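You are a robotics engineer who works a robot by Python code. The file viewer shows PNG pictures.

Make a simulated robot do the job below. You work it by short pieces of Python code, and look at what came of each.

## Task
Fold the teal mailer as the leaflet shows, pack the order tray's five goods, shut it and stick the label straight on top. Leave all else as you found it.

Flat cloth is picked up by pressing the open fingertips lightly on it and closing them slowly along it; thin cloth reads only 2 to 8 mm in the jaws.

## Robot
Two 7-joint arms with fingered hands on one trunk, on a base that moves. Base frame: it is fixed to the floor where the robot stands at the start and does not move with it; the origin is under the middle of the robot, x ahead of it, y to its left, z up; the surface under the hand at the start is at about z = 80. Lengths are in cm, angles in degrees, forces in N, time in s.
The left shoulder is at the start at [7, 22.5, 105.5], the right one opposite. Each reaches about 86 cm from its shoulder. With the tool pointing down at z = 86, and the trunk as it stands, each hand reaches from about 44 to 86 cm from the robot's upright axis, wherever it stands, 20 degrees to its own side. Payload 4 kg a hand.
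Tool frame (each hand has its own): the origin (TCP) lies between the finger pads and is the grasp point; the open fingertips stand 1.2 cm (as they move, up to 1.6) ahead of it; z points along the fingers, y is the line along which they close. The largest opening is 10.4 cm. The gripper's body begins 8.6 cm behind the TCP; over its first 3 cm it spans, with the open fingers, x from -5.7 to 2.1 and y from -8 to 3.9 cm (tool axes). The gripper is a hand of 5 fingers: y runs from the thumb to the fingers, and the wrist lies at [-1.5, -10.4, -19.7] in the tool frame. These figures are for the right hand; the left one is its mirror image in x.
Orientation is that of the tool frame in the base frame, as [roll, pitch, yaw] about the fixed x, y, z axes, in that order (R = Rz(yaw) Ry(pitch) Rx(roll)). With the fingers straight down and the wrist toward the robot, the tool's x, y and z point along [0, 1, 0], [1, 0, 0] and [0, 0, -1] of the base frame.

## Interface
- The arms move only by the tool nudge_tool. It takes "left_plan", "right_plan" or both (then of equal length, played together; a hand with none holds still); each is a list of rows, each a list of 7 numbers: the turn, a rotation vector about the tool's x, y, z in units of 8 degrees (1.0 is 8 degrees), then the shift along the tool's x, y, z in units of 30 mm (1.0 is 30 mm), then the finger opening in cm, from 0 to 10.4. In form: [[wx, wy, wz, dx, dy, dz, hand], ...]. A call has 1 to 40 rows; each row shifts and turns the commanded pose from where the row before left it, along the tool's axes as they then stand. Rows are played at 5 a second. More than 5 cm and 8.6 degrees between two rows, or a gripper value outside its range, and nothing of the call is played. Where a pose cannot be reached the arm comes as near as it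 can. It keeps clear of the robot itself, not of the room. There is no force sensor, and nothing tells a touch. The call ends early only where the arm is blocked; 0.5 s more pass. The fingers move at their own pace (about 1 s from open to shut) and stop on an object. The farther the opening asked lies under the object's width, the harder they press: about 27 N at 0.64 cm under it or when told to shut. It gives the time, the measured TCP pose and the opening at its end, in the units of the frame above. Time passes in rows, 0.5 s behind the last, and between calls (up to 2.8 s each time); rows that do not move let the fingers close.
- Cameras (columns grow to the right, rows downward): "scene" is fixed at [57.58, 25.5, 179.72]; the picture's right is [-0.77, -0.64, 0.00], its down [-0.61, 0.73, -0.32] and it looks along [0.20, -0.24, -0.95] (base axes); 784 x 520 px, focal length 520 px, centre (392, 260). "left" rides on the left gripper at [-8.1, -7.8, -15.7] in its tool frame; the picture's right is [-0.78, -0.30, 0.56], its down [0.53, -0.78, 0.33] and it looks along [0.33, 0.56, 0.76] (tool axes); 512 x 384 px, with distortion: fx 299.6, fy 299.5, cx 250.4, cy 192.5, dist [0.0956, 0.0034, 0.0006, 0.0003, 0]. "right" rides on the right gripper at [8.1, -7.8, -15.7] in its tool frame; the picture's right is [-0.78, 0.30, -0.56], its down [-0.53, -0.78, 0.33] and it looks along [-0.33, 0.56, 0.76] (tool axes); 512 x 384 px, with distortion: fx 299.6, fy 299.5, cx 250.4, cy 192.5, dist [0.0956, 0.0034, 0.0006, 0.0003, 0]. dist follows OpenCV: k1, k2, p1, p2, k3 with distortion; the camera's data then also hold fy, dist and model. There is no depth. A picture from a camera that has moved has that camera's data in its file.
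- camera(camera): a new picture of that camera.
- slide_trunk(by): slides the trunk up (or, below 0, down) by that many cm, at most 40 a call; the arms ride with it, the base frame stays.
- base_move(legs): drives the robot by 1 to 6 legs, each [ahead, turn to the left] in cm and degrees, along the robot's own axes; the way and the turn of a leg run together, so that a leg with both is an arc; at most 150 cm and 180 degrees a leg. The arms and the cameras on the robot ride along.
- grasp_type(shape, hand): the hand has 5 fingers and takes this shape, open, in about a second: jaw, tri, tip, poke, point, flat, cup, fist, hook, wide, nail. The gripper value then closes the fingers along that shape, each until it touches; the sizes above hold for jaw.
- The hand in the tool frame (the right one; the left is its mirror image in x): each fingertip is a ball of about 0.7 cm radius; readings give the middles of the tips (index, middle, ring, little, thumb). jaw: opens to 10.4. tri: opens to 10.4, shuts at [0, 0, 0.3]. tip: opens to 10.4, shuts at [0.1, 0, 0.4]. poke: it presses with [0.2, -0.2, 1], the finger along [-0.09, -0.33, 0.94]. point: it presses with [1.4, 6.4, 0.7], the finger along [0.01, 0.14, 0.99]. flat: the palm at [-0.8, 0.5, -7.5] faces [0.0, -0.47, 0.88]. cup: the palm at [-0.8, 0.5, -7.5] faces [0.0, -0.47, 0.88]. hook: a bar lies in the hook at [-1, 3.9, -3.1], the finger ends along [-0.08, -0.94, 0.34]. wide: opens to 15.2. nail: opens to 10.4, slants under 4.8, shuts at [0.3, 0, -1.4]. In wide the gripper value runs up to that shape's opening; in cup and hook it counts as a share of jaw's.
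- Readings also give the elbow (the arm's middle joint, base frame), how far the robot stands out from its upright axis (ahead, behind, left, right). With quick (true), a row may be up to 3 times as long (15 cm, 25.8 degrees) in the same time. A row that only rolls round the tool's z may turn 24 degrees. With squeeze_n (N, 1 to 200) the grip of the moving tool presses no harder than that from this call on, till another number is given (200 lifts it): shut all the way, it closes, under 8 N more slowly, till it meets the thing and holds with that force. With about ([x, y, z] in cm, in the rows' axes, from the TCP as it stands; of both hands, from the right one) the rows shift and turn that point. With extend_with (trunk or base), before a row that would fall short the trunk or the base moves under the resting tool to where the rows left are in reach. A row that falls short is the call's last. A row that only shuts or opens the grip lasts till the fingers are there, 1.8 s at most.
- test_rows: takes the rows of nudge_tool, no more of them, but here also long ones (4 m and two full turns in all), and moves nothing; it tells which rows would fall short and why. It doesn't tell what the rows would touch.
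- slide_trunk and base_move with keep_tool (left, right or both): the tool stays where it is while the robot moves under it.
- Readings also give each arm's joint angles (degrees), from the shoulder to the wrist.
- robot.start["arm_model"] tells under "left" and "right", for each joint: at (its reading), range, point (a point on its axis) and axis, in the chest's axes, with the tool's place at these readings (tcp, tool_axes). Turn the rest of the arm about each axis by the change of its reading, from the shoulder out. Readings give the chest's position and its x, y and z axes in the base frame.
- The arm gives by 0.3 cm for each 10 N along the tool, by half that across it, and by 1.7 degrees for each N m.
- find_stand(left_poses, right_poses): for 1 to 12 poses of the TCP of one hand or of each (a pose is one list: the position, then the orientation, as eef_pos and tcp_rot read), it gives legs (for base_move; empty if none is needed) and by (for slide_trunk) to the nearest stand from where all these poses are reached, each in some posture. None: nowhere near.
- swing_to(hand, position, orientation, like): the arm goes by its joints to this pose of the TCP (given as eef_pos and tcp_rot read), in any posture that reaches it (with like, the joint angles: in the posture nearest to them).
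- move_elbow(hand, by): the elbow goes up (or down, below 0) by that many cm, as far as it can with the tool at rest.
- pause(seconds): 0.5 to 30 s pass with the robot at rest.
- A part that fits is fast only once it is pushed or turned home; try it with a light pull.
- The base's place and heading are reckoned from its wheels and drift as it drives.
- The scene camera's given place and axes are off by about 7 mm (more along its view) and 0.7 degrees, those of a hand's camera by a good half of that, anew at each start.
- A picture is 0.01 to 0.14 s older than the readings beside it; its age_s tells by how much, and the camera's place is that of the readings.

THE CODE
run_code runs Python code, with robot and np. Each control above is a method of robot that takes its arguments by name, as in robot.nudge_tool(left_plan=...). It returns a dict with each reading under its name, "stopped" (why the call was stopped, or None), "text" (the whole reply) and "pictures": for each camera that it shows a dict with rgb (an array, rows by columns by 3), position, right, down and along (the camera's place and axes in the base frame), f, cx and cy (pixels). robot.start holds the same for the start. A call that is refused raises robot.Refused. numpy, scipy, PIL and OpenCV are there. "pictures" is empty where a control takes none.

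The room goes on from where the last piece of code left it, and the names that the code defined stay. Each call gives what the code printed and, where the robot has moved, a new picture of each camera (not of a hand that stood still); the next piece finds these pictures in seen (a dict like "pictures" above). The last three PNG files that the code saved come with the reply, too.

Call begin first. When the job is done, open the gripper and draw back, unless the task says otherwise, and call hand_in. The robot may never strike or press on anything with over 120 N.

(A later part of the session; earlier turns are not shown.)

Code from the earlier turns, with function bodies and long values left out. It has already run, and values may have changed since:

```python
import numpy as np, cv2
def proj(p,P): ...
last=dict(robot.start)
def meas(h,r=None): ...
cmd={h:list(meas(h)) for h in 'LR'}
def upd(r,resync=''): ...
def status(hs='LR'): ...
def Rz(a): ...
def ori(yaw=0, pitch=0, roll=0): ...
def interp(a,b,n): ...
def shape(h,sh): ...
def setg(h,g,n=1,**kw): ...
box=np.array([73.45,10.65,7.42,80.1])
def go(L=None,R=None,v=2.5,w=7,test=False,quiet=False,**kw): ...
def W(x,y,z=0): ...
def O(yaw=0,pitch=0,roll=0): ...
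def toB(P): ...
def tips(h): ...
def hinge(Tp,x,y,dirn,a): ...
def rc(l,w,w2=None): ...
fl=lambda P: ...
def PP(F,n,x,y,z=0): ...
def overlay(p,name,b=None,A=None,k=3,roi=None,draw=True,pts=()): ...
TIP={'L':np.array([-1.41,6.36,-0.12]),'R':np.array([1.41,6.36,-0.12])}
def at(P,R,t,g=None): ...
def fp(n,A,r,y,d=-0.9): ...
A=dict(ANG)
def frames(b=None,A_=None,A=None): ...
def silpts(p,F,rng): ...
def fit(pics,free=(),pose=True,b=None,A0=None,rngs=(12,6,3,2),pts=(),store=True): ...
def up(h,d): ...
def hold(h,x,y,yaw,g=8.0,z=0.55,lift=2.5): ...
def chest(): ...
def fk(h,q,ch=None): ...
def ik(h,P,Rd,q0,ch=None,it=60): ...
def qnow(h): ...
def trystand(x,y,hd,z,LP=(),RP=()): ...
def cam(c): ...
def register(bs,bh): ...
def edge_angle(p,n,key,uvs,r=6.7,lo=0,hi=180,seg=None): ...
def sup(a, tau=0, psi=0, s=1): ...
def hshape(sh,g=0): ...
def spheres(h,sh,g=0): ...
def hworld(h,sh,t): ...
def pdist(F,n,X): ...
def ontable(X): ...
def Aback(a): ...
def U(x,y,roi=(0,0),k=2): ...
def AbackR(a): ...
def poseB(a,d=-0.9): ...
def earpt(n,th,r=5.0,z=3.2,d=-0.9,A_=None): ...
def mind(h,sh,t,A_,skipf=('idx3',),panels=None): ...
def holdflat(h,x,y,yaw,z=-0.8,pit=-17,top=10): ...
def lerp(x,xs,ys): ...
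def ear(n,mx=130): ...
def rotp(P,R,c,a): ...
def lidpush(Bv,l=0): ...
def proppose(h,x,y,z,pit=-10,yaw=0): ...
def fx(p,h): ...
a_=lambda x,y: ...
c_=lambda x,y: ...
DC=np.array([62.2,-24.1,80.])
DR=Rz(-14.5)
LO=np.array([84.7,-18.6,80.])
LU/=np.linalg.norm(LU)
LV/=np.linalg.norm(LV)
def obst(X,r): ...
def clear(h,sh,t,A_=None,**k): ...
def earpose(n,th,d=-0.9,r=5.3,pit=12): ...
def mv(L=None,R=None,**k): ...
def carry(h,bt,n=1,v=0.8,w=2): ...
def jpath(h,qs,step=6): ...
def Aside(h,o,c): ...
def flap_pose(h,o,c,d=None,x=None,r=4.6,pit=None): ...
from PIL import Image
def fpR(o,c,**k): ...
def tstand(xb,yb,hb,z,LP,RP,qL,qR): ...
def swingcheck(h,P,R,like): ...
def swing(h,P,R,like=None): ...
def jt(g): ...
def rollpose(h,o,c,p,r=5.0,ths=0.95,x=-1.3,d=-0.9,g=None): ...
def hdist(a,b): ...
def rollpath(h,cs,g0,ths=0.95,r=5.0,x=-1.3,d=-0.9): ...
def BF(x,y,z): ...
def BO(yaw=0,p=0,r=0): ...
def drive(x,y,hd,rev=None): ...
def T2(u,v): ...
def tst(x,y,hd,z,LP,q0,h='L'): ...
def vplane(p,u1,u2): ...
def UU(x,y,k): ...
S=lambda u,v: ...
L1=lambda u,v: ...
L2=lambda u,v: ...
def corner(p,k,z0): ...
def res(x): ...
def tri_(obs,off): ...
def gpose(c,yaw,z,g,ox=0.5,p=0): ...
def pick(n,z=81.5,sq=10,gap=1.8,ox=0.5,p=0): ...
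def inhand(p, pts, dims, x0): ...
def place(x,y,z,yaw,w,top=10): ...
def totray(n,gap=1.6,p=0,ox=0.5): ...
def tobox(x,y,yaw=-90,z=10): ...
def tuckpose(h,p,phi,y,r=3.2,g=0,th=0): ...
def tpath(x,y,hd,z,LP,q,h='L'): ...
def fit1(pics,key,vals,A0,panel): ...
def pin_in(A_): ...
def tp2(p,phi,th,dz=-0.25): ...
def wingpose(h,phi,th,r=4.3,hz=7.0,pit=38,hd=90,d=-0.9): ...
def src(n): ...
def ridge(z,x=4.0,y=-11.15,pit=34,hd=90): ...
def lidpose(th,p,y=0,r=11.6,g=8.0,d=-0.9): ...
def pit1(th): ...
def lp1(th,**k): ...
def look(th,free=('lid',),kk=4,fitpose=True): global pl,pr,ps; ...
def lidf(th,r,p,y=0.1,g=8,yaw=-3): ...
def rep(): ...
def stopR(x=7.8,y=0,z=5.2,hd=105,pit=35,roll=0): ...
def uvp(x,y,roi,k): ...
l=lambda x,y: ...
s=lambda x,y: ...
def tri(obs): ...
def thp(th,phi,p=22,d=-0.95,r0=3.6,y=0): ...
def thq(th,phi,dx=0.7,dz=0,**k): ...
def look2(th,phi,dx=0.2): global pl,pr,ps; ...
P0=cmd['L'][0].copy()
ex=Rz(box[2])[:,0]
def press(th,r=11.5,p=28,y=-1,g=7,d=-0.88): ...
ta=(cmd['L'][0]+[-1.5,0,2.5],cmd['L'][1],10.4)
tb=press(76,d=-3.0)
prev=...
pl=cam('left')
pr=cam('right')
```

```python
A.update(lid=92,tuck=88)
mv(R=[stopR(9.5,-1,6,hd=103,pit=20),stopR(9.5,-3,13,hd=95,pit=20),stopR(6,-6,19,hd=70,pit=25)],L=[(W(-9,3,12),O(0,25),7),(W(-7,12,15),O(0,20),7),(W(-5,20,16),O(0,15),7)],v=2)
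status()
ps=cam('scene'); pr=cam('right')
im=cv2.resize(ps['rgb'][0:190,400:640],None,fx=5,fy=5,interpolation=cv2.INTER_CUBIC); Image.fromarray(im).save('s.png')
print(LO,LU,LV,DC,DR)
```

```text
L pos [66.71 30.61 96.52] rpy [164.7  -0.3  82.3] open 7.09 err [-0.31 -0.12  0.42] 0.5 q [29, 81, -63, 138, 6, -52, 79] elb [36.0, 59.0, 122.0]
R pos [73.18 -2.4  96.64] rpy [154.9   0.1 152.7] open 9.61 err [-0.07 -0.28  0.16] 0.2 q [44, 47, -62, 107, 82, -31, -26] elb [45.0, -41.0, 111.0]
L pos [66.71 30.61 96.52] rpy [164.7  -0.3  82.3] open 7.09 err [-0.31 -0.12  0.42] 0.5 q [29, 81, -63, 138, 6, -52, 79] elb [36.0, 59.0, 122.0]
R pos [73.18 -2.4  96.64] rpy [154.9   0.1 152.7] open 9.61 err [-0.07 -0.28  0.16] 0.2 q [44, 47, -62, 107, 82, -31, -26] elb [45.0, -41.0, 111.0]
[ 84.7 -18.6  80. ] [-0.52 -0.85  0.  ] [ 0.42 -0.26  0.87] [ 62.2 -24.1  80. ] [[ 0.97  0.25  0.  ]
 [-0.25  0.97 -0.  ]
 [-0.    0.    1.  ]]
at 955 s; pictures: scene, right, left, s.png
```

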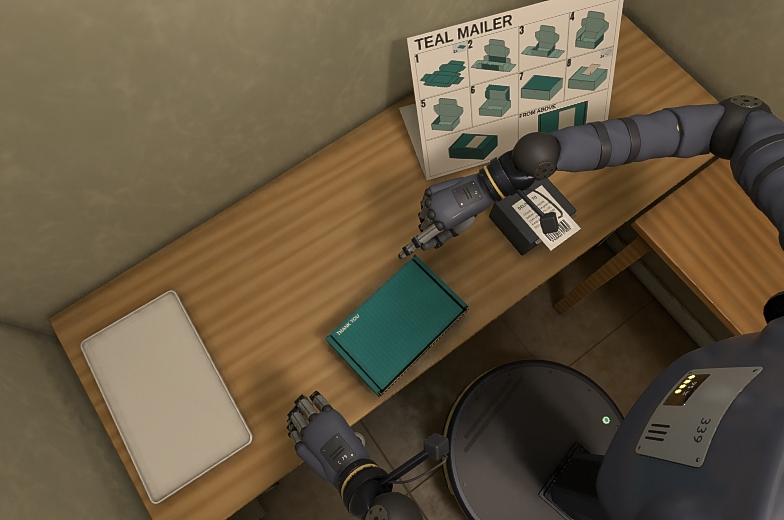

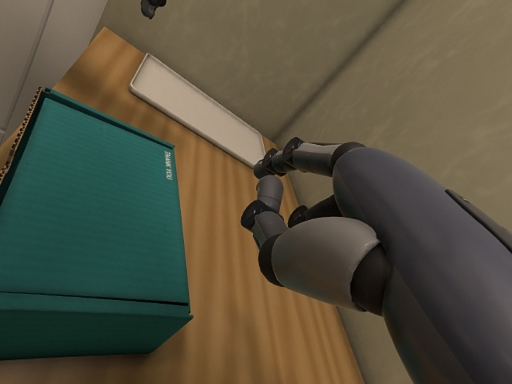

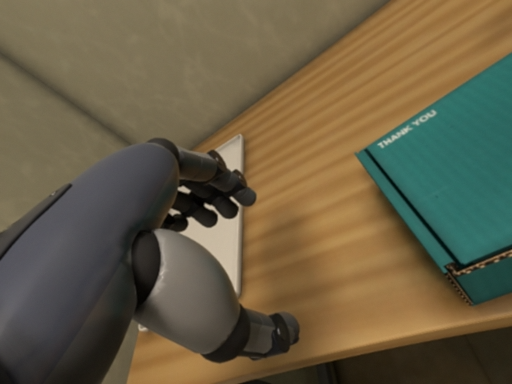

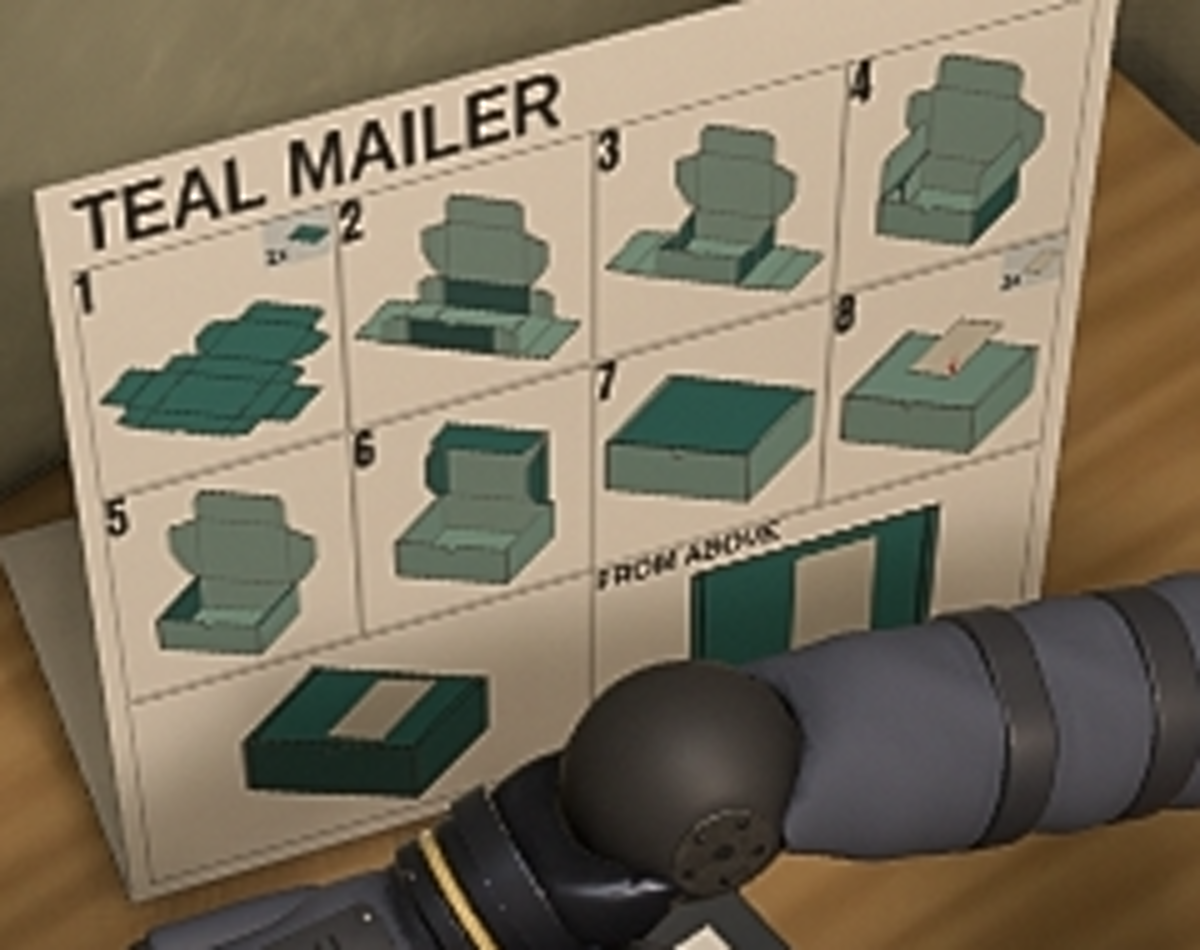

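```python
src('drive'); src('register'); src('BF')
PK=(np.array([55.6,-22.1,87.45]),ori(-14.6,90),0)
LK=(np.array([50,-18,98]),ori(-14.6,55),0)
PLc=(W(-4.8,-1.8,9.4),O(0,75),0)
PLh=(W(-4.8,-1.8,14),O(0,90),0)
for st in ((2,5,-15,108),(2,5,-15,118),(5,10,-15,112),(0,12,-10,110)):
    for q0 in ([0,20,0,90,0,0,0],[10,20,-20,90,90,-40,-90],[10,20,-20,90,-90,40,90]):
        tst(*st,[LK,PK,PLh,PLc],q0,'R')
```

```text
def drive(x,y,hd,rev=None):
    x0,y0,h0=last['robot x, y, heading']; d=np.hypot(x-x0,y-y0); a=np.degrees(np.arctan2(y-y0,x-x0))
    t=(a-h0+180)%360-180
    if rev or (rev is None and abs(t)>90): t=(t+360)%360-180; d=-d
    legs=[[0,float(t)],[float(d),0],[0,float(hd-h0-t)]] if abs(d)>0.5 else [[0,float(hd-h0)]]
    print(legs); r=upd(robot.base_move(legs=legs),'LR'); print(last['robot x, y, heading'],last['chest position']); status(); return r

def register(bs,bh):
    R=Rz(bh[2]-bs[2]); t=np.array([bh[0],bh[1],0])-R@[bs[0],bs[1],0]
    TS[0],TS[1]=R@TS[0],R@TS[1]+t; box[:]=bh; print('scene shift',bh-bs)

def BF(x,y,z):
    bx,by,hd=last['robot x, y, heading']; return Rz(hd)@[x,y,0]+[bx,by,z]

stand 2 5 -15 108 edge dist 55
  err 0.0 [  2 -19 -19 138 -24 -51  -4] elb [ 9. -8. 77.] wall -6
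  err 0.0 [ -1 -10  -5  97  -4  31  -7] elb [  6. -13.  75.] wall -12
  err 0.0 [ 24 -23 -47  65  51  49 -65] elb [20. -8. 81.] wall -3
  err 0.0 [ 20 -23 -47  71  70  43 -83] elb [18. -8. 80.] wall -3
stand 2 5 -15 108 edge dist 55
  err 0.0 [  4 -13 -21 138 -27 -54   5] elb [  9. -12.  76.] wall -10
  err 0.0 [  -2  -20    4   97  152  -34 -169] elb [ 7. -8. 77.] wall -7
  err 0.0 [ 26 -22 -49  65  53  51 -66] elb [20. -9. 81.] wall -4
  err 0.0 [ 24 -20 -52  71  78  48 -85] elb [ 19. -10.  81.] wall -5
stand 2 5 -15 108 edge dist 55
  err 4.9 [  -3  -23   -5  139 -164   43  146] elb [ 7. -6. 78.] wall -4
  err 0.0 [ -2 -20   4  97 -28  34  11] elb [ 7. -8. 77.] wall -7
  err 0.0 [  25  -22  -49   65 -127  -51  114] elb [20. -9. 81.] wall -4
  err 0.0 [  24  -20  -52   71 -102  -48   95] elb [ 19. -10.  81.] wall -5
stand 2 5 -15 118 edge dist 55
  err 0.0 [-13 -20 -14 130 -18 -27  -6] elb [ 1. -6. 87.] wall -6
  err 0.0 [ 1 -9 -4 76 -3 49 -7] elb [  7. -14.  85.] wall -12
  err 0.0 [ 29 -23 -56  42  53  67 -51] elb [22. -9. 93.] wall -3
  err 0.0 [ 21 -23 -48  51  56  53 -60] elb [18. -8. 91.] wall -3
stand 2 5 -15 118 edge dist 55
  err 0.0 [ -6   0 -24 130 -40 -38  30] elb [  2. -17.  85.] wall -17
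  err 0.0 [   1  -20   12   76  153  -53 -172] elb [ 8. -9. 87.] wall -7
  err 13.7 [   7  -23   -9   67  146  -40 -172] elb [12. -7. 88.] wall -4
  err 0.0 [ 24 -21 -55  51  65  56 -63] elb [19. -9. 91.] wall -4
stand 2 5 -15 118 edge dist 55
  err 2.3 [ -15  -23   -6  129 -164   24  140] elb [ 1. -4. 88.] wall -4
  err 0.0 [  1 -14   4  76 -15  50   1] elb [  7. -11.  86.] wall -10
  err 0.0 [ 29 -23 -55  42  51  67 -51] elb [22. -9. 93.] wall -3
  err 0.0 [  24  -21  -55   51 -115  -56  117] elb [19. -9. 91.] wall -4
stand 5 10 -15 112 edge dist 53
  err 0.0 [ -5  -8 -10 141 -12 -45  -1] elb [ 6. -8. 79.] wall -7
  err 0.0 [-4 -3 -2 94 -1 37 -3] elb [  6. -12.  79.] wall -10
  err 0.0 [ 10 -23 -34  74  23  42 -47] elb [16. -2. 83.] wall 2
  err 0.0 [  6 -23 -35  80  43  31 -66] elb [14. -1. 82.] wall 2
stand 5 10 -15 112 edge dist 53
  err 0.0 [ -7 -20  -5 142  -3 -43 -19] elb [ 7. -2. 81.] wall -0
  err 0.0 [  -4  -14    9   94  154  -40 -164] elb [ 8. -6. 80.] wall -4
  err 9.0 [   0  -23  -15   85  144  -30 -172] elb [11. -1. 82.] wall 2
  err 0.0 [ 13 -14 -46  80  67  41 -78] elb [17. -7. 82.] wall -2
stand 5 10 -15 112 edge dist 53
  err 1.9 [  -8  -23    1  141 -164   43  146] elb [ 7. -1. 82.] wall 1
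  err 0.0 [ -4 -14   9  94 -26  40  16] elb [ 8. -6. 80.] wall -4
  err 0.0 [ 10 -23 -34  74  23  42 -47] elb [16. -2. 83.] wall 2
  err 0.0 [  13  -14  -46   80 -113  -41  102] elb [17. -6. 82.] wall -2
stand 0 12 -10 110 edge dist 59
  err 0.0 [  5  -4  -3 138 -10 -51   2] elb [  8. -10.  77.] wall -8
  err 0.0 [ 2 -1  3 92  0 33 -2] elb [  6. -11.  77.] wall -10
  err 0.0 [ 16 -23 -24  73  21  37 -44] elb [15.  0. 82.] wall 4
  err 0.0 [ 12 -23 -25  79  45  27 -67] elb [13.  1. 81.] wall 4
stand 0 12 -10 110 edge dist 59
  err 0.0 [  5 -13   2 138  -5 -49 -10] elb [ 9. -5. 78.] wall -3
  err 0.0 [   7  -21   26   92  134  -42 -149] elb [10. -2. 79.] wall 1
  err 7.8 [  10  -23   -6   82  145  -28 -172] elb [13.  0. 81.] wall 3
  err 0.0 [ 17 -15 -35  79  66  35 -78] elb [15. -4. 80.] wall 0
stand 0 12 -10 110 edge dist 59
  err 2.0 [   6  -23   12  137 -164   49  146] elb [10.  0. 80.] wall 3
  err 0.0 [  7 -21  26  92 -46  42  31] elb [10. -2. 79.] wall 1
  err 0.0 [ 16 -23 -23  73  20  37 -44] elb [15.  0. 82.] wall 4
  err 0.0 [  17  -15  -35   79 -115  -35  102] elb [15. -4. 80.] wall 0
at 955 s; pictures: none, as the robot has not moved
```

```python
mv(R=[up('R',4)],L=[up('L',4)],quiet=True)
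drive(5,8,-15)
for z in (127,120,113):
    tst(5,8,-15,z,[(np.array([48,-17,100]),ori(-14.6,55),0),(np.array([49,-20,92]),ori(-14.6,80),0),PK],[0,20,-10,100,0,0,0],'R')
```

```text
[[0, -8.80961913107626], [-17.964676451302985, 0], [0, -4.09038086892374]]
[5.33, 7.71, -13.9] [5.29, 7.73, 127.42]
L pos [ 53.69  23.96 100.23] rpy [164.7  -0.3  70.5] open 7.09 err [0. 0. 0.] 0.0 q [33, 84, -60, 142, 14, -54, 76] elb [29.0, 59.0, 124.0]
R pos [ 53.19  -9.5  100.42] rpy [155.    0.1 140.5] open 9.61 err [0. 0. 0.] 0.0 q [47, 48, -60, 111, 79, -34, -19] elb [18.0, -42.0, 112.0]
stand 5 8 -15 127 edge dist 53
  err 0.0 [-25 -13  -9 128 -10 -12  -6] elb [-3. -5. 97.] wall -6
  err 0.0 [-17  -5  -3  92  -2  42  -4] elb [ -1. -10.  95.] wall -11
  err 0.0 [ 4 -4 -2 56 -1 67 -4] elb [ 11. -14.  94.] wall -11
stand 5 8 -15 120 edge dist 53
  err 0.0 [-20 -14 -13 138 -14 -27  -5] elb [-1. -5. 89.] wall -5
  err 0.0 [-20  -6  -5 107  -3  30  -5] elb [ -2. -10.  88.] wall -10
  err 0.0 [-2 -5 -2 77 -2 52 -4] elb [  7. -13.  87.] wall -11
stand 5 8 -15 113 edge dist 53
  err 1.2 [-10 -15 -16 144 -18 -45  -5] elb [ 5. -6. 81.] wall -5
  err 0.0 [-20  -6  -6 120  -4  17  -5] elb [-2. -9. 82.] wall -10
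  err 0.0 [-5 -5 -3 93 -2 39 -4] elb [  6. -12.  80.] wall -11
at 959 s; pictures: scene, right, left
```

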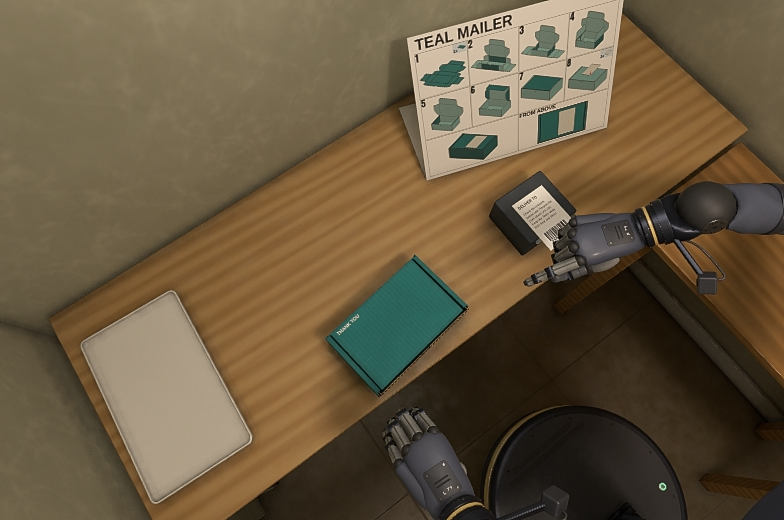

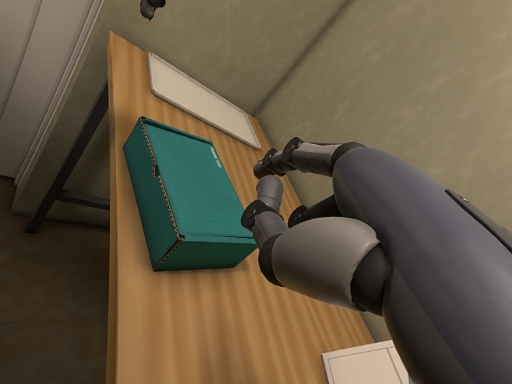

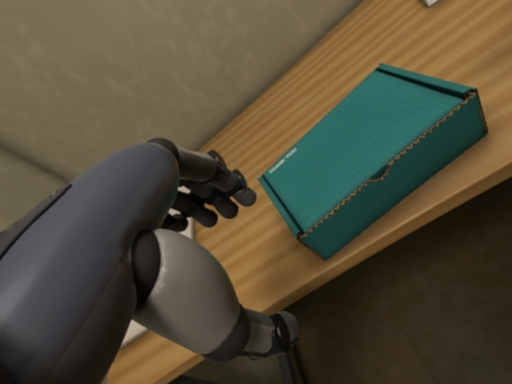

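```python
box[3]=80.05; A.update(lid=91.5,tuck=88)
ps=cam('scene'); pl=cam('left'); pr=cam('right')
bs,_=fit([ps],store=False); bh,_=fit([pl,pr],store=False); fit([pl],store=False); fit([pr],store=False)
t=(np.array([49,-18,99]),ori(-14.6,55),None)
q1=swingcheck('R',t[0],t[1],[-10,20,-25,125,-20,-20,10])
go(R=[t],test=True)
```

```text
box [69.48 10.42 -6.54 80.05] {} rms 0.51 {'floor': 29, 'F': 42, 'B': 18, 'lid': 17, 'eFR': 5, 'oL': 15, 'oR': 5}
box [69.56 10.67 -6.38 80.05] {} rms 0.33 {'floor': 47, 'F': 41, 'B': 26, 'lid': 26, 'eFR': 1, 'oL': 31, 'rL': 22, 'oR': 32, 'rR': 11, 'eFL': 4}
box [69.68 10.65 -6.66 80.05] {} rms 0.30 {'floor': 18, 'F': 19, 'B': 14, 'lid': 14, 'oL': 16, 'rL': 11, 'oR': 16, 'rR': 11}
box [69.4  10.66 -6.75 80.05] {} rms 0.06 {'floor': 29, 'F': 22, 'B': 12, 'lid': 12, 'eFL': 4, 'oL': 15, 'rL': 11, 'oR': 16}
target q [-23.  -8.  -9. 125. -29. -12.  18.] err 0.0
  tcp [ 53. -10. 101.] elb [ 18. -43. 112.] wr [ 43. -24. 114.]
  tcp [ 54.  -4. 101.] elb [ 18. -39. 106.] wr [ 42. -19. 112.]
  tcp [ 55.  -1. 103.] elb [ 16. -34. 101.] wr [ 40. -16. 110.]
  tcp [ 56.  -2. 105.] elb [ 12. -28.  97.] wr [ 37. -14. 108.]
  tcp [ 56.  -5. 105.] elb [  7. -21.  95.] wr [ 35. -13. 106.]
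  tcp [ 54. -11. 103.] elb [  2. -15.  95.] wr [ 31. -13. 104.]
  tcp [ 49. -18.  99.] elb [-3. -8. 97.] wr [ 27. -14. 102.]
every row is in reach
at 959 s; pictures: scene
```

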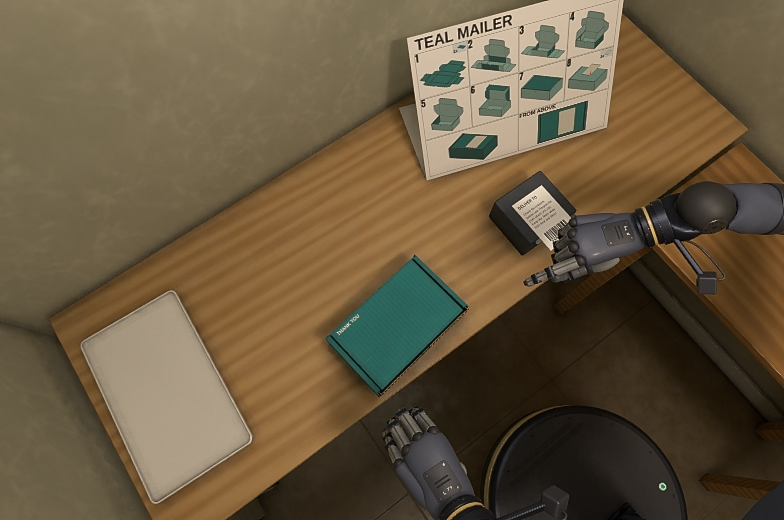

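```python
bh=np.array([69.55,10.65,-6.6,80.05]); register(bs,bh)
go(R=[t],v=2,w=6)
shape('R','jaw'); setg('R',6,2)
pr=cam('right'); ps=cam('scene'); pr1=pr
overlay(pr,'r.png',k=2.5,draw=False)
im=cv2.resize(ps['rgb'][160:270,480:600],None,fx=9,fy=9,interpolation=cv2.INTER_CUBIC); Image.fromarray(im).save('s.png')
```

```text
scene shift [ 0.07  0.23 -0.06  0.  ]
R pos [ 49.06 -17.93  99.17] rpy [124.9   0.2  75.5] open 9.61 err [0.06 0.07 0.17] 0.2 q [-23, -5, -11, 126, -40, -14, 30] elb [-3.0, -10.0, 97.0]
r.png roi (0, 0, 512, 384) k 2.5
at 964 s; pictures: scene, right, r.png, s.png
```

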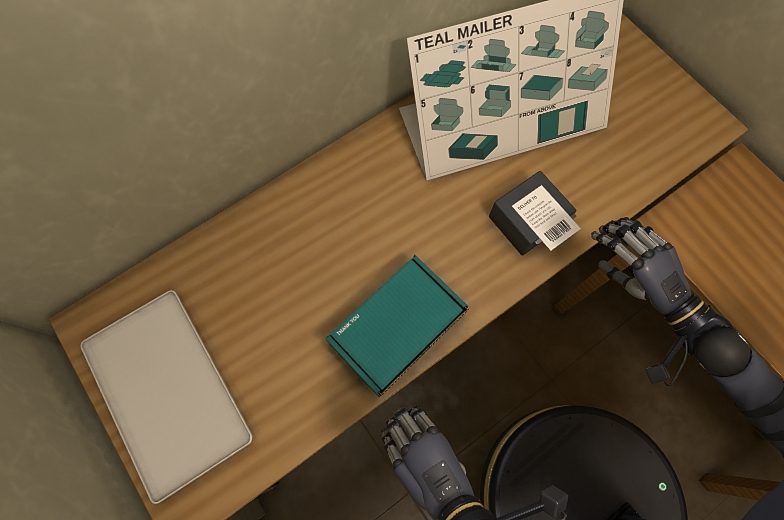

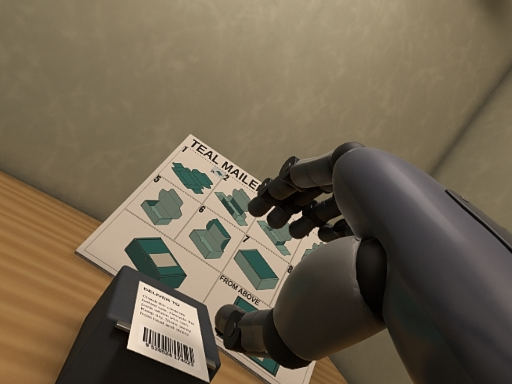

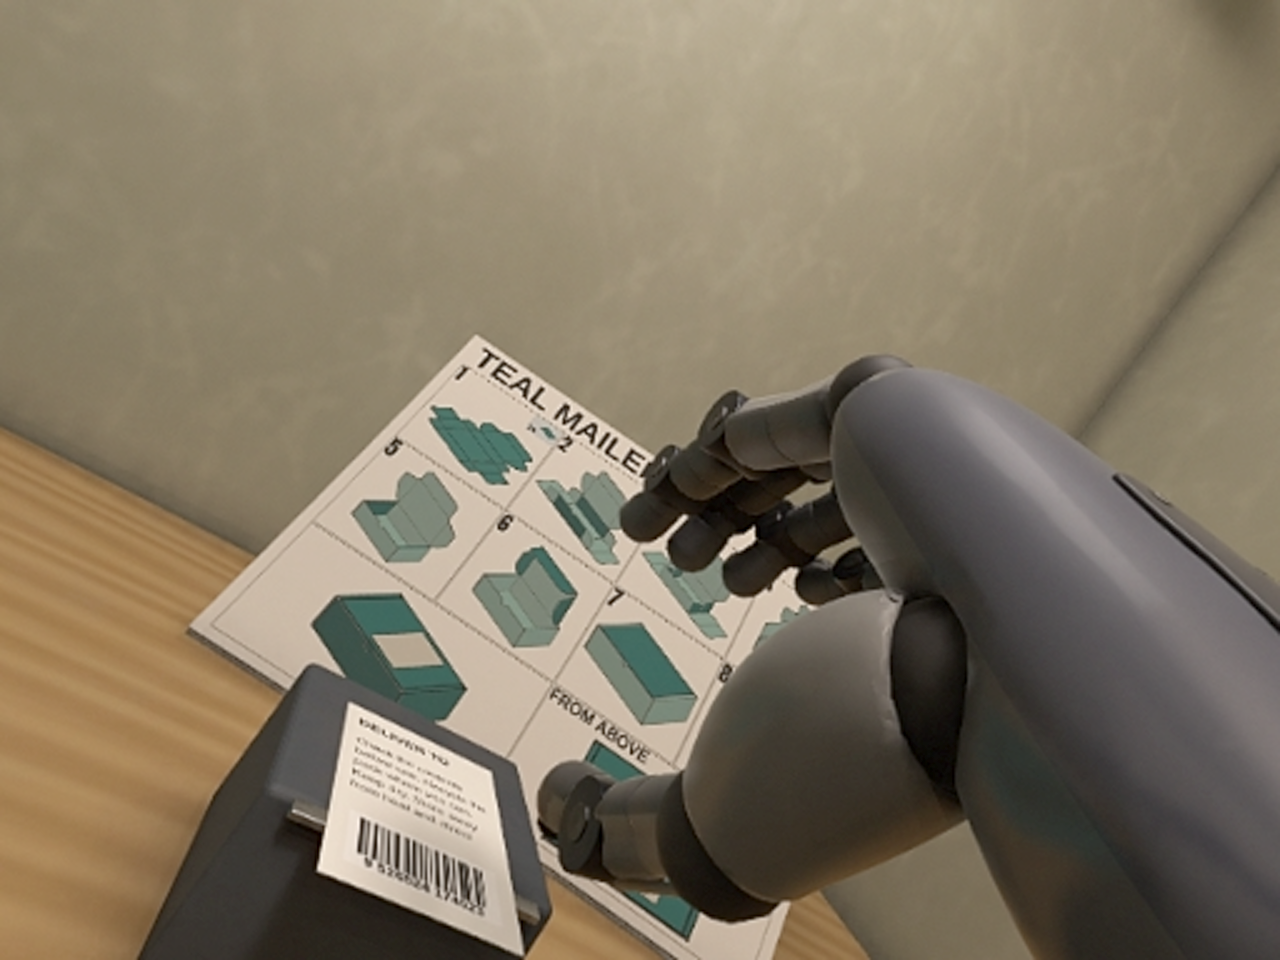

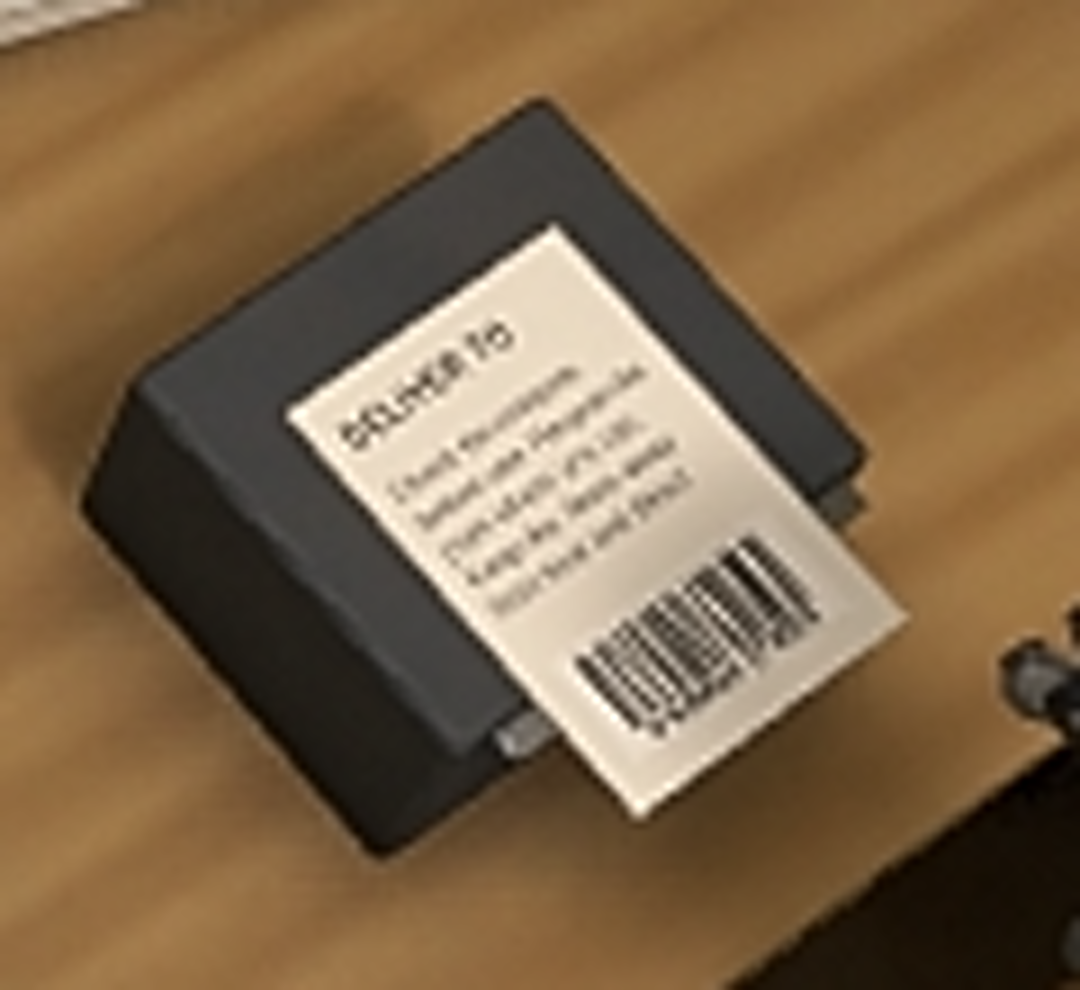

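```python
overlay(pr,'r.png',k=8,roi=(105,255,230,384),draw=False)
r_=lambda x,y:uvp(x,y,(0,0),2.5); s=lambda x,y:uvp(x,y,(480,160),9)
LC={}
for nm,a,b in (('TL',r_(351,703),s(284,411)),('TR',r_(494,771),s(555,222)),('BL',r_(316,871),s(641,822)),('BR',r_(524,955),s(911,616)),('barL',r_(289,816),s(503,752)),('barR',r_(538,921),s(865,508))):
    X,e=tri([(pr,a),(ps,b)]); LC[nm]=X; print(nm,np.round(X,2),e)
print(np.linalg.norm(LC['TL']-LC['BL']),np.linalg.norm(LC['TR']-LC['BR']),np.linalg.norm(LC['TL']-LC['TR']),np.linalg.norm(LC['BL']-LC['BR']))
# leaflet rectified
us,vs=np.meshgrid(np.arange(0,44,1/28),np.arange(21,-1,-1/28))
Pts=LO+us[...,None]*LU+vs[...,None]*LV; uv=proj(ps,Pts.reshape(-1,3)).reshape(*us.shape,2).astype(np.float32)
Image.fromarray(cv2.remap(ps['rgb'],uv[...,0],uv[...,1],cv2.INTER_CUBIC)).save('leaf.png')
```

```text
r.png roi (105, 255, 230, 384) k 8
TL [ 66.52 -21.38  87.46] [0.03, 0.03]
TR [ 64.52 -28.72  87.62] [0.02, 0.02]
BL [ 55.28 -18.23  87.6 ] [0.05, 0.05]
BR [ 53.48 -25.66  87.62] [0.14, 0.14]
barL [ 58.4  -18.01  87.01] [0.01, 0.01]
barR [ 55.55 -27.4   87.34] [0.05, 0.05]
11.670636650466163 11.461214796431884 7.607031420563689 7.649665913330915
at 964 s; pictures: r.png, leaf.png
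```

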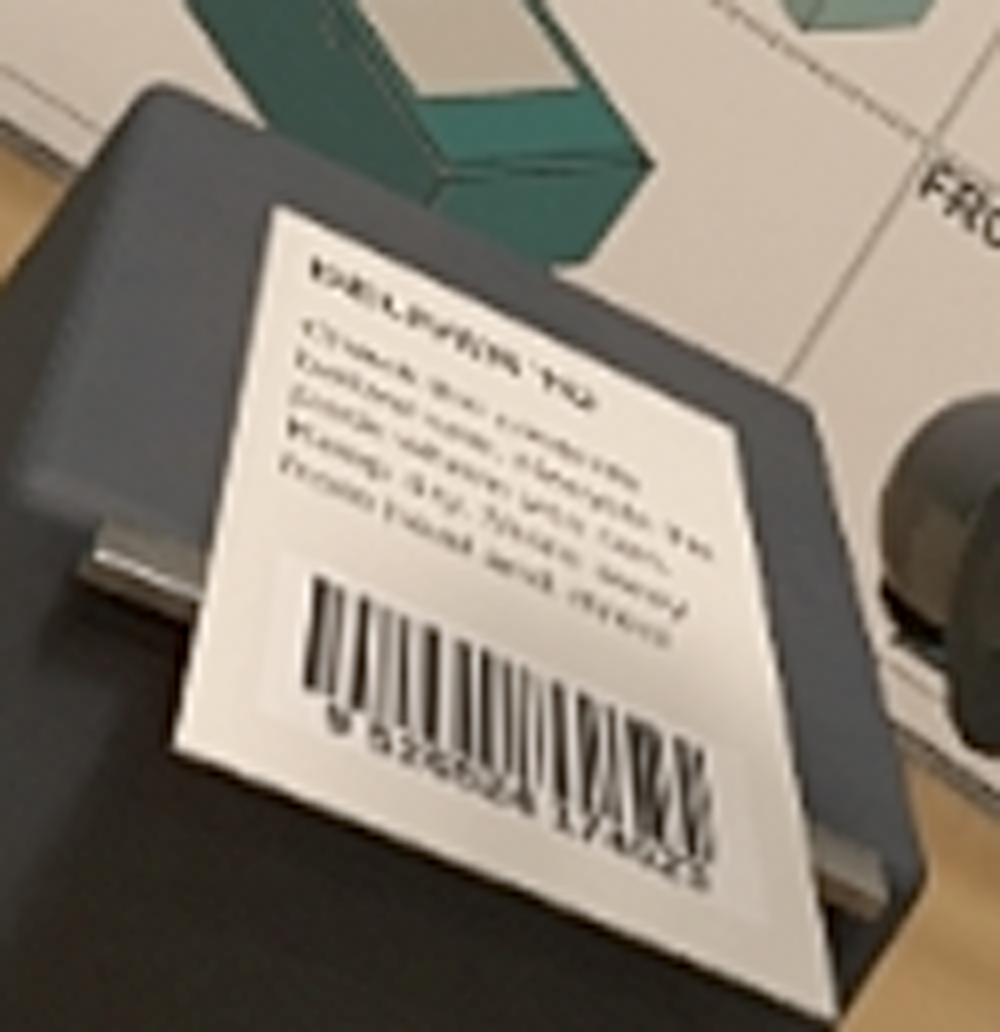

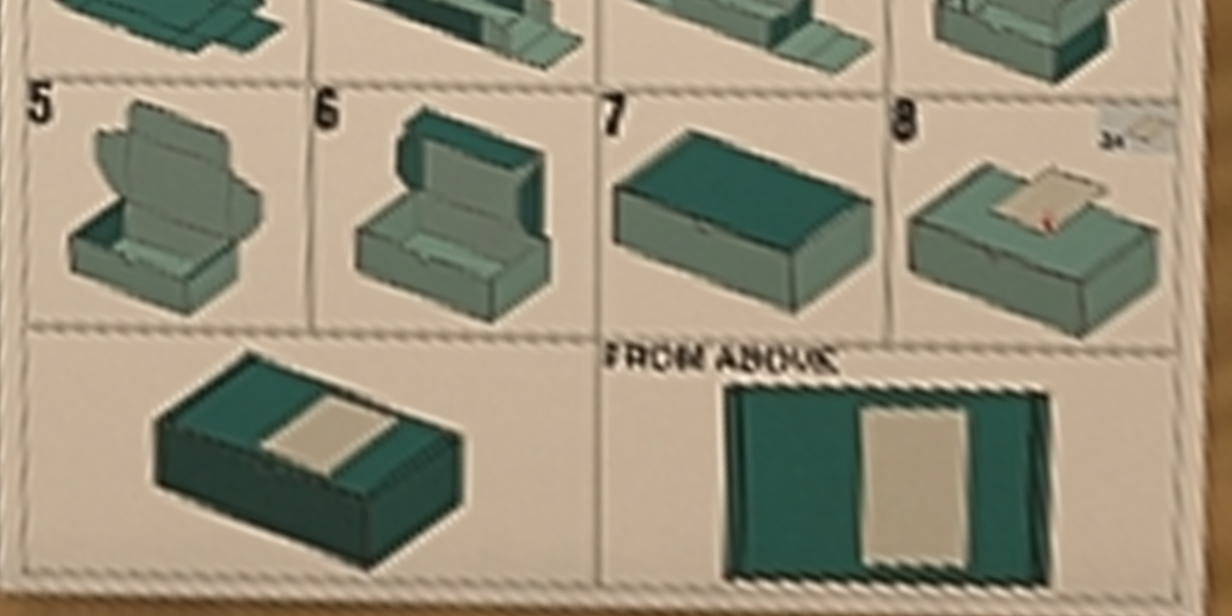

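```python
LE=(LC['BL']+LC['BR'])/2; LE[2]=87.57; hdL=-15.3; uL=Rz(hdL)[:,0]
for j in hshape('jaw',0): print(np.round(j,1).tolist())
def lg(s,dz=0,g=None,p=90,dy=0): return at(LE+s*uL+[0,0,dz]+dy*Rz(hdL)[:,1],ori(hdL,p),[-0.1,0,0.35],g)
mv(R=[lg(-7,6,4,p=75),lg(-4,0,4)],v=2,w=5)
upd(robot.slide_trunk(by=-9,keep_tool='both'),'LR'); status()
shape('R','tri'); setg('R',3.5,2); mv(R=[lg(-2.5,0,3.5)],v=1)
print(last['right_fingertips'])
pr=cam('right'); ps=cam('scene')
overlay(pr,'r.png',k=2.5,draw=False,pts=[LC[k] for k in ('BL','BR','TL','TR')]+list(tips('R')[[0,1,4]]))
im=cv2.resize(ps['rgb'][160:310,480:650],None,fx=6,fy=6,interpolation=cv2.INTER_CUBIC); Image.fromarray(im).save('s.png')
```

```text
[[0.8, 1.8, -3.6], [0.7, 1.0, -1.2], [0.6, 0.6, 0.4]]
[[-1.0, 3.3, -2.9], [-1.0, 1.7, -0.6], [-1.1, 0.6, 0.4]]
[[-2.8, 2.4, -3.4], [-2.7, 1.3, -1.2], [-2.7, 0.6, 0.1]]
[[-4.5, 1.6, -4.6], [-4.3, 1.0, -2.6], [-4.2, 0.6, -1.2]]
[[0.6, -2.5, -9.8], [0.5, -2.6, -4.9], [0.2, -1.4, -1.7], [0.0, -0.8, 0.3]]
R pos [ 50.38 -20.58  87.92] rpy [89.5  0.  74.7] open 4.06 err [0.17 0.12 0.35] 0.5 q [2, 17, -41, 67, -136, -77, 151] elb [7.0, -25.0, 95.0]
L pos [ 53.66  23.96 100.23] rpy [164.8  -0.3  70.5] open 7.09 err [0. 0. 0.] 0.0 q [37, 86, -56, 144, 22, -56, 72] elb [29.0, 59.0, 122.0]
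R pos [ 50.33 -20.62  87.93] rpy [89.8  0.1 74.5] open 4.06 err [0. 0. 0.] 0.0 q [-1, 19, -39, 76, -135, -71, 147] elb [5.0, -25.0, 93.0]
R pos [ 51.59 -21.05  87.68] rpy [90.1 -0.3 74.6] open 3.59 err [-0.07  0.05  0.11] 0.3 q [1, 18, -39, 73, -135, -71, 148] elb [7.0, -26.0, 93.0]
[[0.86, 2.35, 0.38], [-0.9, 2.45, 0.38], [-2.45, -0.64, -5.61], [-3.69, -0.81, -6.03], [0.01, -2.57, 0.31]]
r.png roi (0, 0, 512, 384) k 2.5
at 972 s; pictures: scene, right, r.png, s.png
```

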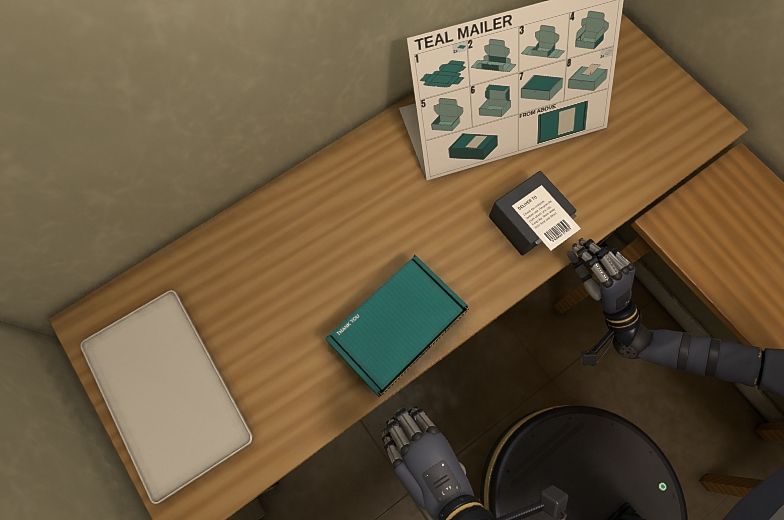

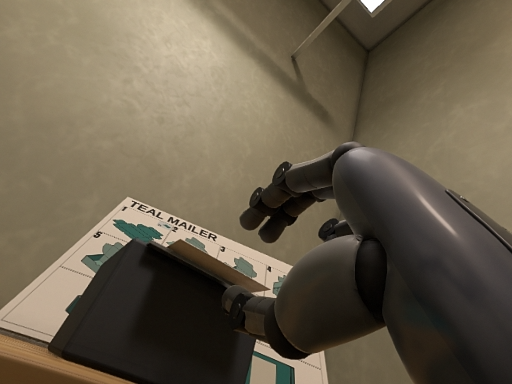

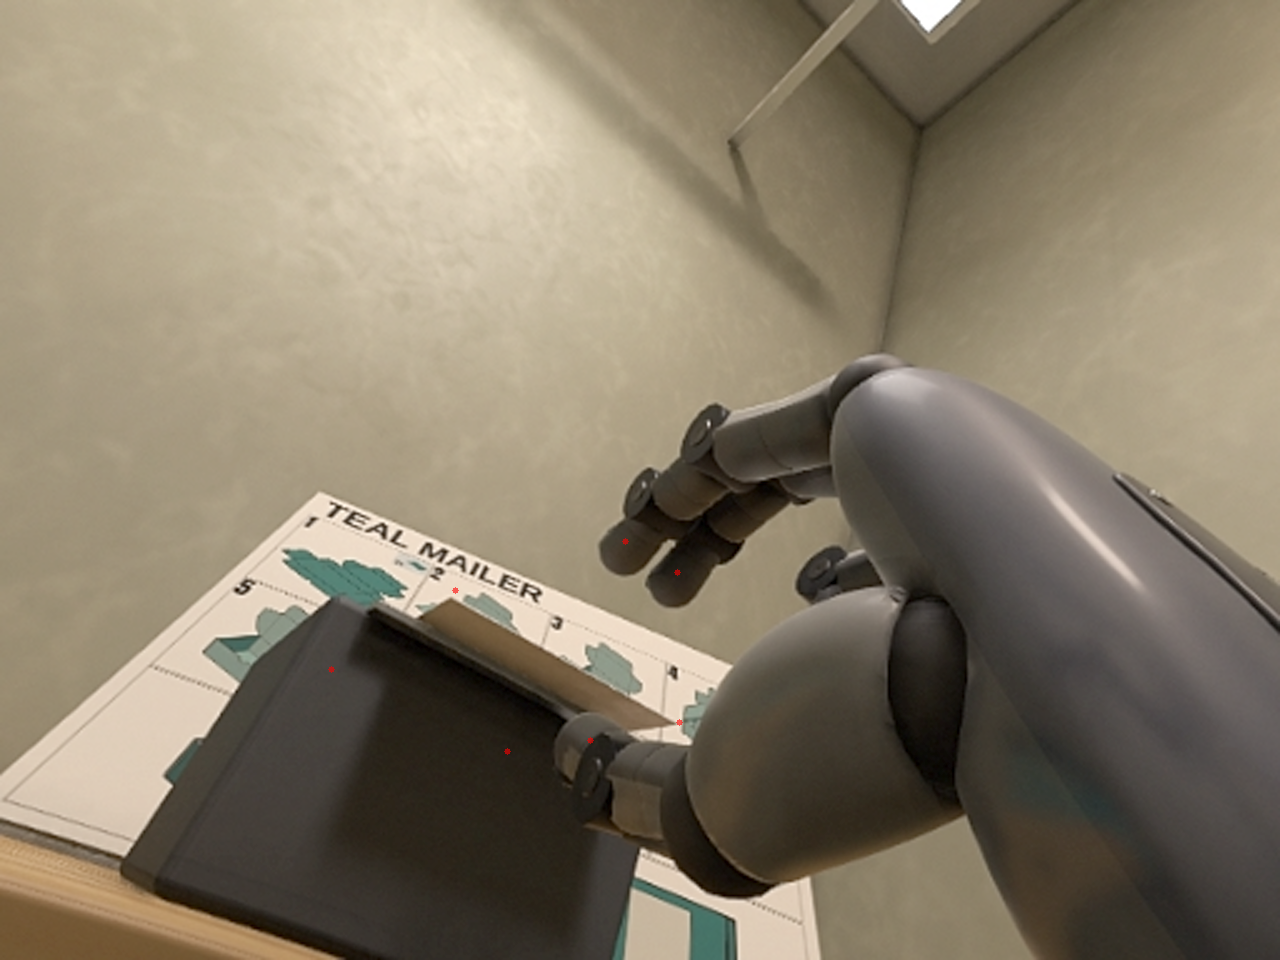

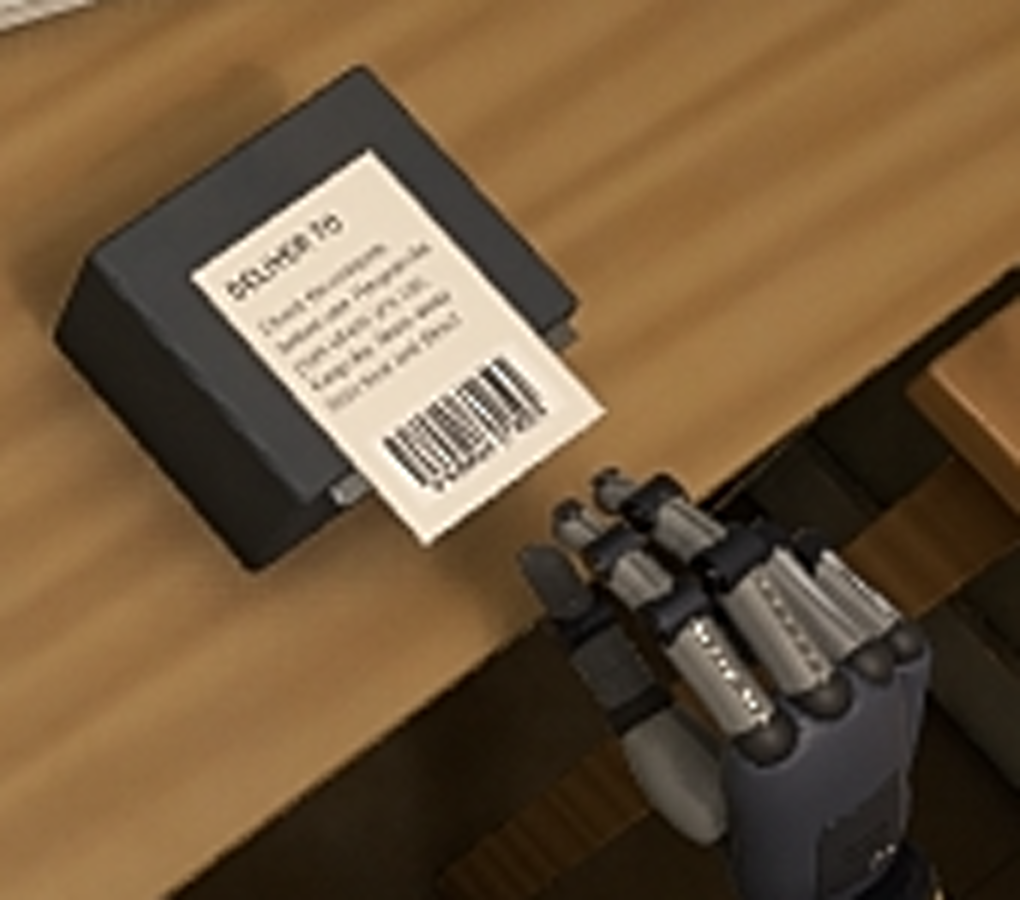

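```python
for nm,a,b,c_ in (('BL',r_(316,871),s(641,822),r_(452,598)),('BR',r_(524,955),s(911,616),r_(674,723))):
    print(nm,*tri([(pr1,a),(ps,b),(pr,c_)]), *tri([(pr1,a),(pr,c_)]))
zc=last['chest position'][2]; print(zc)
def plp(p,h,s=1.1): return at(W(-5.75+s,-1.85,6.7+h),O(0,p),[-0.1,0,0.35],0)
LPp=[plp(90,6),plp(78,2.5),plp(65,2.0)]
for st in ((5.3,7.7,10),(5.3,7.7,20),(10,20,-5),(10,28,-7),(12,22,0)):
    tpath(*st,zc,LPp,qnow('R'),'R')
    tpath(*st,zc,[at(W(x,y,7.4),O(hd,30),TIP['L']) for x,y,hd in ((4.5,-1.85,-60),(-4,-1.85,-60))],qnow('L'),'L')
```

```text
BL [ 55.34 -18.3   87.47] [0.08, 0.09, 0.06] [ 55.47 -18.33  87.45] [0.03, 0.03]
BR [ 53.53 -25.65  87.58] [0.1, 0.19, 0.1] [ 53.57 -25.57  87.54] [0.01, 0.01]
124.49
R stand 5.3 7.7 10 124.49
  err 0.0 [  10   -2  -35   65 -134  -70  128] elb(base) [ 15. -20.  92.] wr [39. -4. 82.]
  err 0.0 [   6   -3  -32   70 -128  -61  123] elb(base) [ 12. -20.  92.] wr [37. -4. 83.]
  err 0.0 [   1   -8  -25   82 -118  -45  108] elb(base) [  9. -17.  92.] wr [37. -4. 88.]
L stand 5.3 7.7 10 124.49
  err 0.7 [ 64  -7 -94   2 -13  58  72] elb(base) [ 36.  16. 110.] wr [64. 13. 96.]
  err 4.6 [ 61  -5 -94   2 -13  71  70] elb(base) [ 35.  17. 108.] wr [63. 15. 93.]
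R stand 5.3 7.7 20 124.49
  err 0.0 [   5    5  -29   74 -131  -72  125] elb(base) [ 11. -24.  92.] wr [ 38. -11.  82.]
  err 0.0 [   1    3  -26   79 -124  -63  120] elb(base) [  9. -23.  92.] wr [ 36. -10.  83.]
  err 0.0 [  -4   -2  -20   90 -112  -49  105] elb(base) [  7. -21.  91.] wr [ 36. -10.  88.]
L stand 5.3 7.7 20 124.49
  err 6.4 [  69  -18 -143    6   30   59   74] elb(base) [ 35.  11. 112.] wr [ 62.   0. 101.]
  err 2.1 [  62  -15 -141    2   30   65   71] elb(base) [ 34.  13. 108.] wr [61.  5. 95.]
R stand 10 20 -5 124.49
  err 0.0 [   6    6  -41   75 -136  -64  136] elb(base) [ 12. -25.  92.] wr [35. -7. 82.]
  err 0.0 [   2    6  -38   80 -129  -53  130] elb(base) [ 10. -24.  92.] wr [34. -7. 83.]
  err 0.0 [  -5    1  -30   91 -118  -35  114] elb(base) [  6. -22.  91.] wr [33. -7. 88.]
L stand 10 20 -5 124.49
  err 0.0 [  76   20 -123   64   50   21   36] elb(base) [ 37.  32. 116.] wr [56. 17. 96.]
  err 0.0 [  63   34 -103   86   55    5   12] elb(base) [ 32.  39. 111.] wr [47. 17. 96.]
R stand 10 28 -7 124.49
  err 0.0 [   6   15  -39   78 -134  -62  142] elb(base) [ 12. -30.  93.] wr [ 37. -13.  82.]
  err 0.0 [   2   14  -36   83 -127  -50  136] elb(base) [ 10. -29.  92.] wr [ 35. -13.  83.]
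  err 0.0 [  -4   10  -27   94 -114  -31  119] elb(base) [  6. -27.  92.] wr [ 34. -13.  88.]
L stand 10 28 -7 124.49
  err 0.0 [  72   14 -116   59   49   15   36] elb(base) [ 38.  29. 114.] wr [56. 11. 96.]
  err 0.0 [ 54  26 -88  82  47  -5  12] elb(base) [ 32.  35. 107.] wr [47. 11. 96.]
R stand 12 22 0 124.49
  err 0.0 [   0   13  -37   83 -134  -65  134] elb(base) [  8. -29.  92.] wr [ 33. -12.  82.]
  err 0.0 [  -4   12  -35   88 -126  -55  129] elb(base) [  6. -28.  92.] wr [ 31. -12.  83.]
  err 0.0 [ -10    7  -27   99 -114  -38  113] elb(base) [  3. -26.  92.] wr [ 30. -11.  88.]
L stand 12 22 0 124.49
  err 0.0 [  75   12 -123   62   51   20   35] elb(base) [ 38.  28. 115.] wr [55. 10. 96.]
  err 0.0 [  62   27 -101   85   54    1   11] elb(base) [ 34.  36. 110.] wr [46. 11. 96.]
at 972 s; pictures: none, as the robot has not moved
```

```python
LE=np.array([54.46,-21.96,87.5])
mv(R=[lg(-1,-0.1,3.0),lg(1.15,-0.1,3.0),lg(1.15,-0.1,1.6),lg(1.15,-0.1,1.6),lg(1.15,-0.1,1.6)],v=0.6)
T=tips('R'); print(np.round((T-LE)@Rz(hdL),2).tolist())
pr=cam('right'); ps=cam('scene')
overlay(pr,'r.png',k=6,roi=(130,160,320,330),draw=False)
im=cv2.resize(ps['rgb'][160:310,480:650],None,fx=6,fy=6,interpolation=cv2.INTER_CUBIC); Image.fromarray(im).save('s.png')
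```

```text
R pos [ 55.14 -22.2   87.35] rpy [90.1 -0.3 74.6] open 1.66 err [-0.12 -0.13 -0.05] 0.3 q [7, 17, -40, 67, -134, -71, 151] elb [10.0, -25.0, 93.0]
[[1.21, 0.81, 1.31], [1.17, -0.87, 1.4], [-4.76, -2.5, -0.83], [-5.43, -3.61, -0.89], [0.97, -0.04, -1.74]]
r.png roi (130, 160, 320, 330) k 6
at 975 s; pictures: scene, right, r.png, s.png
```

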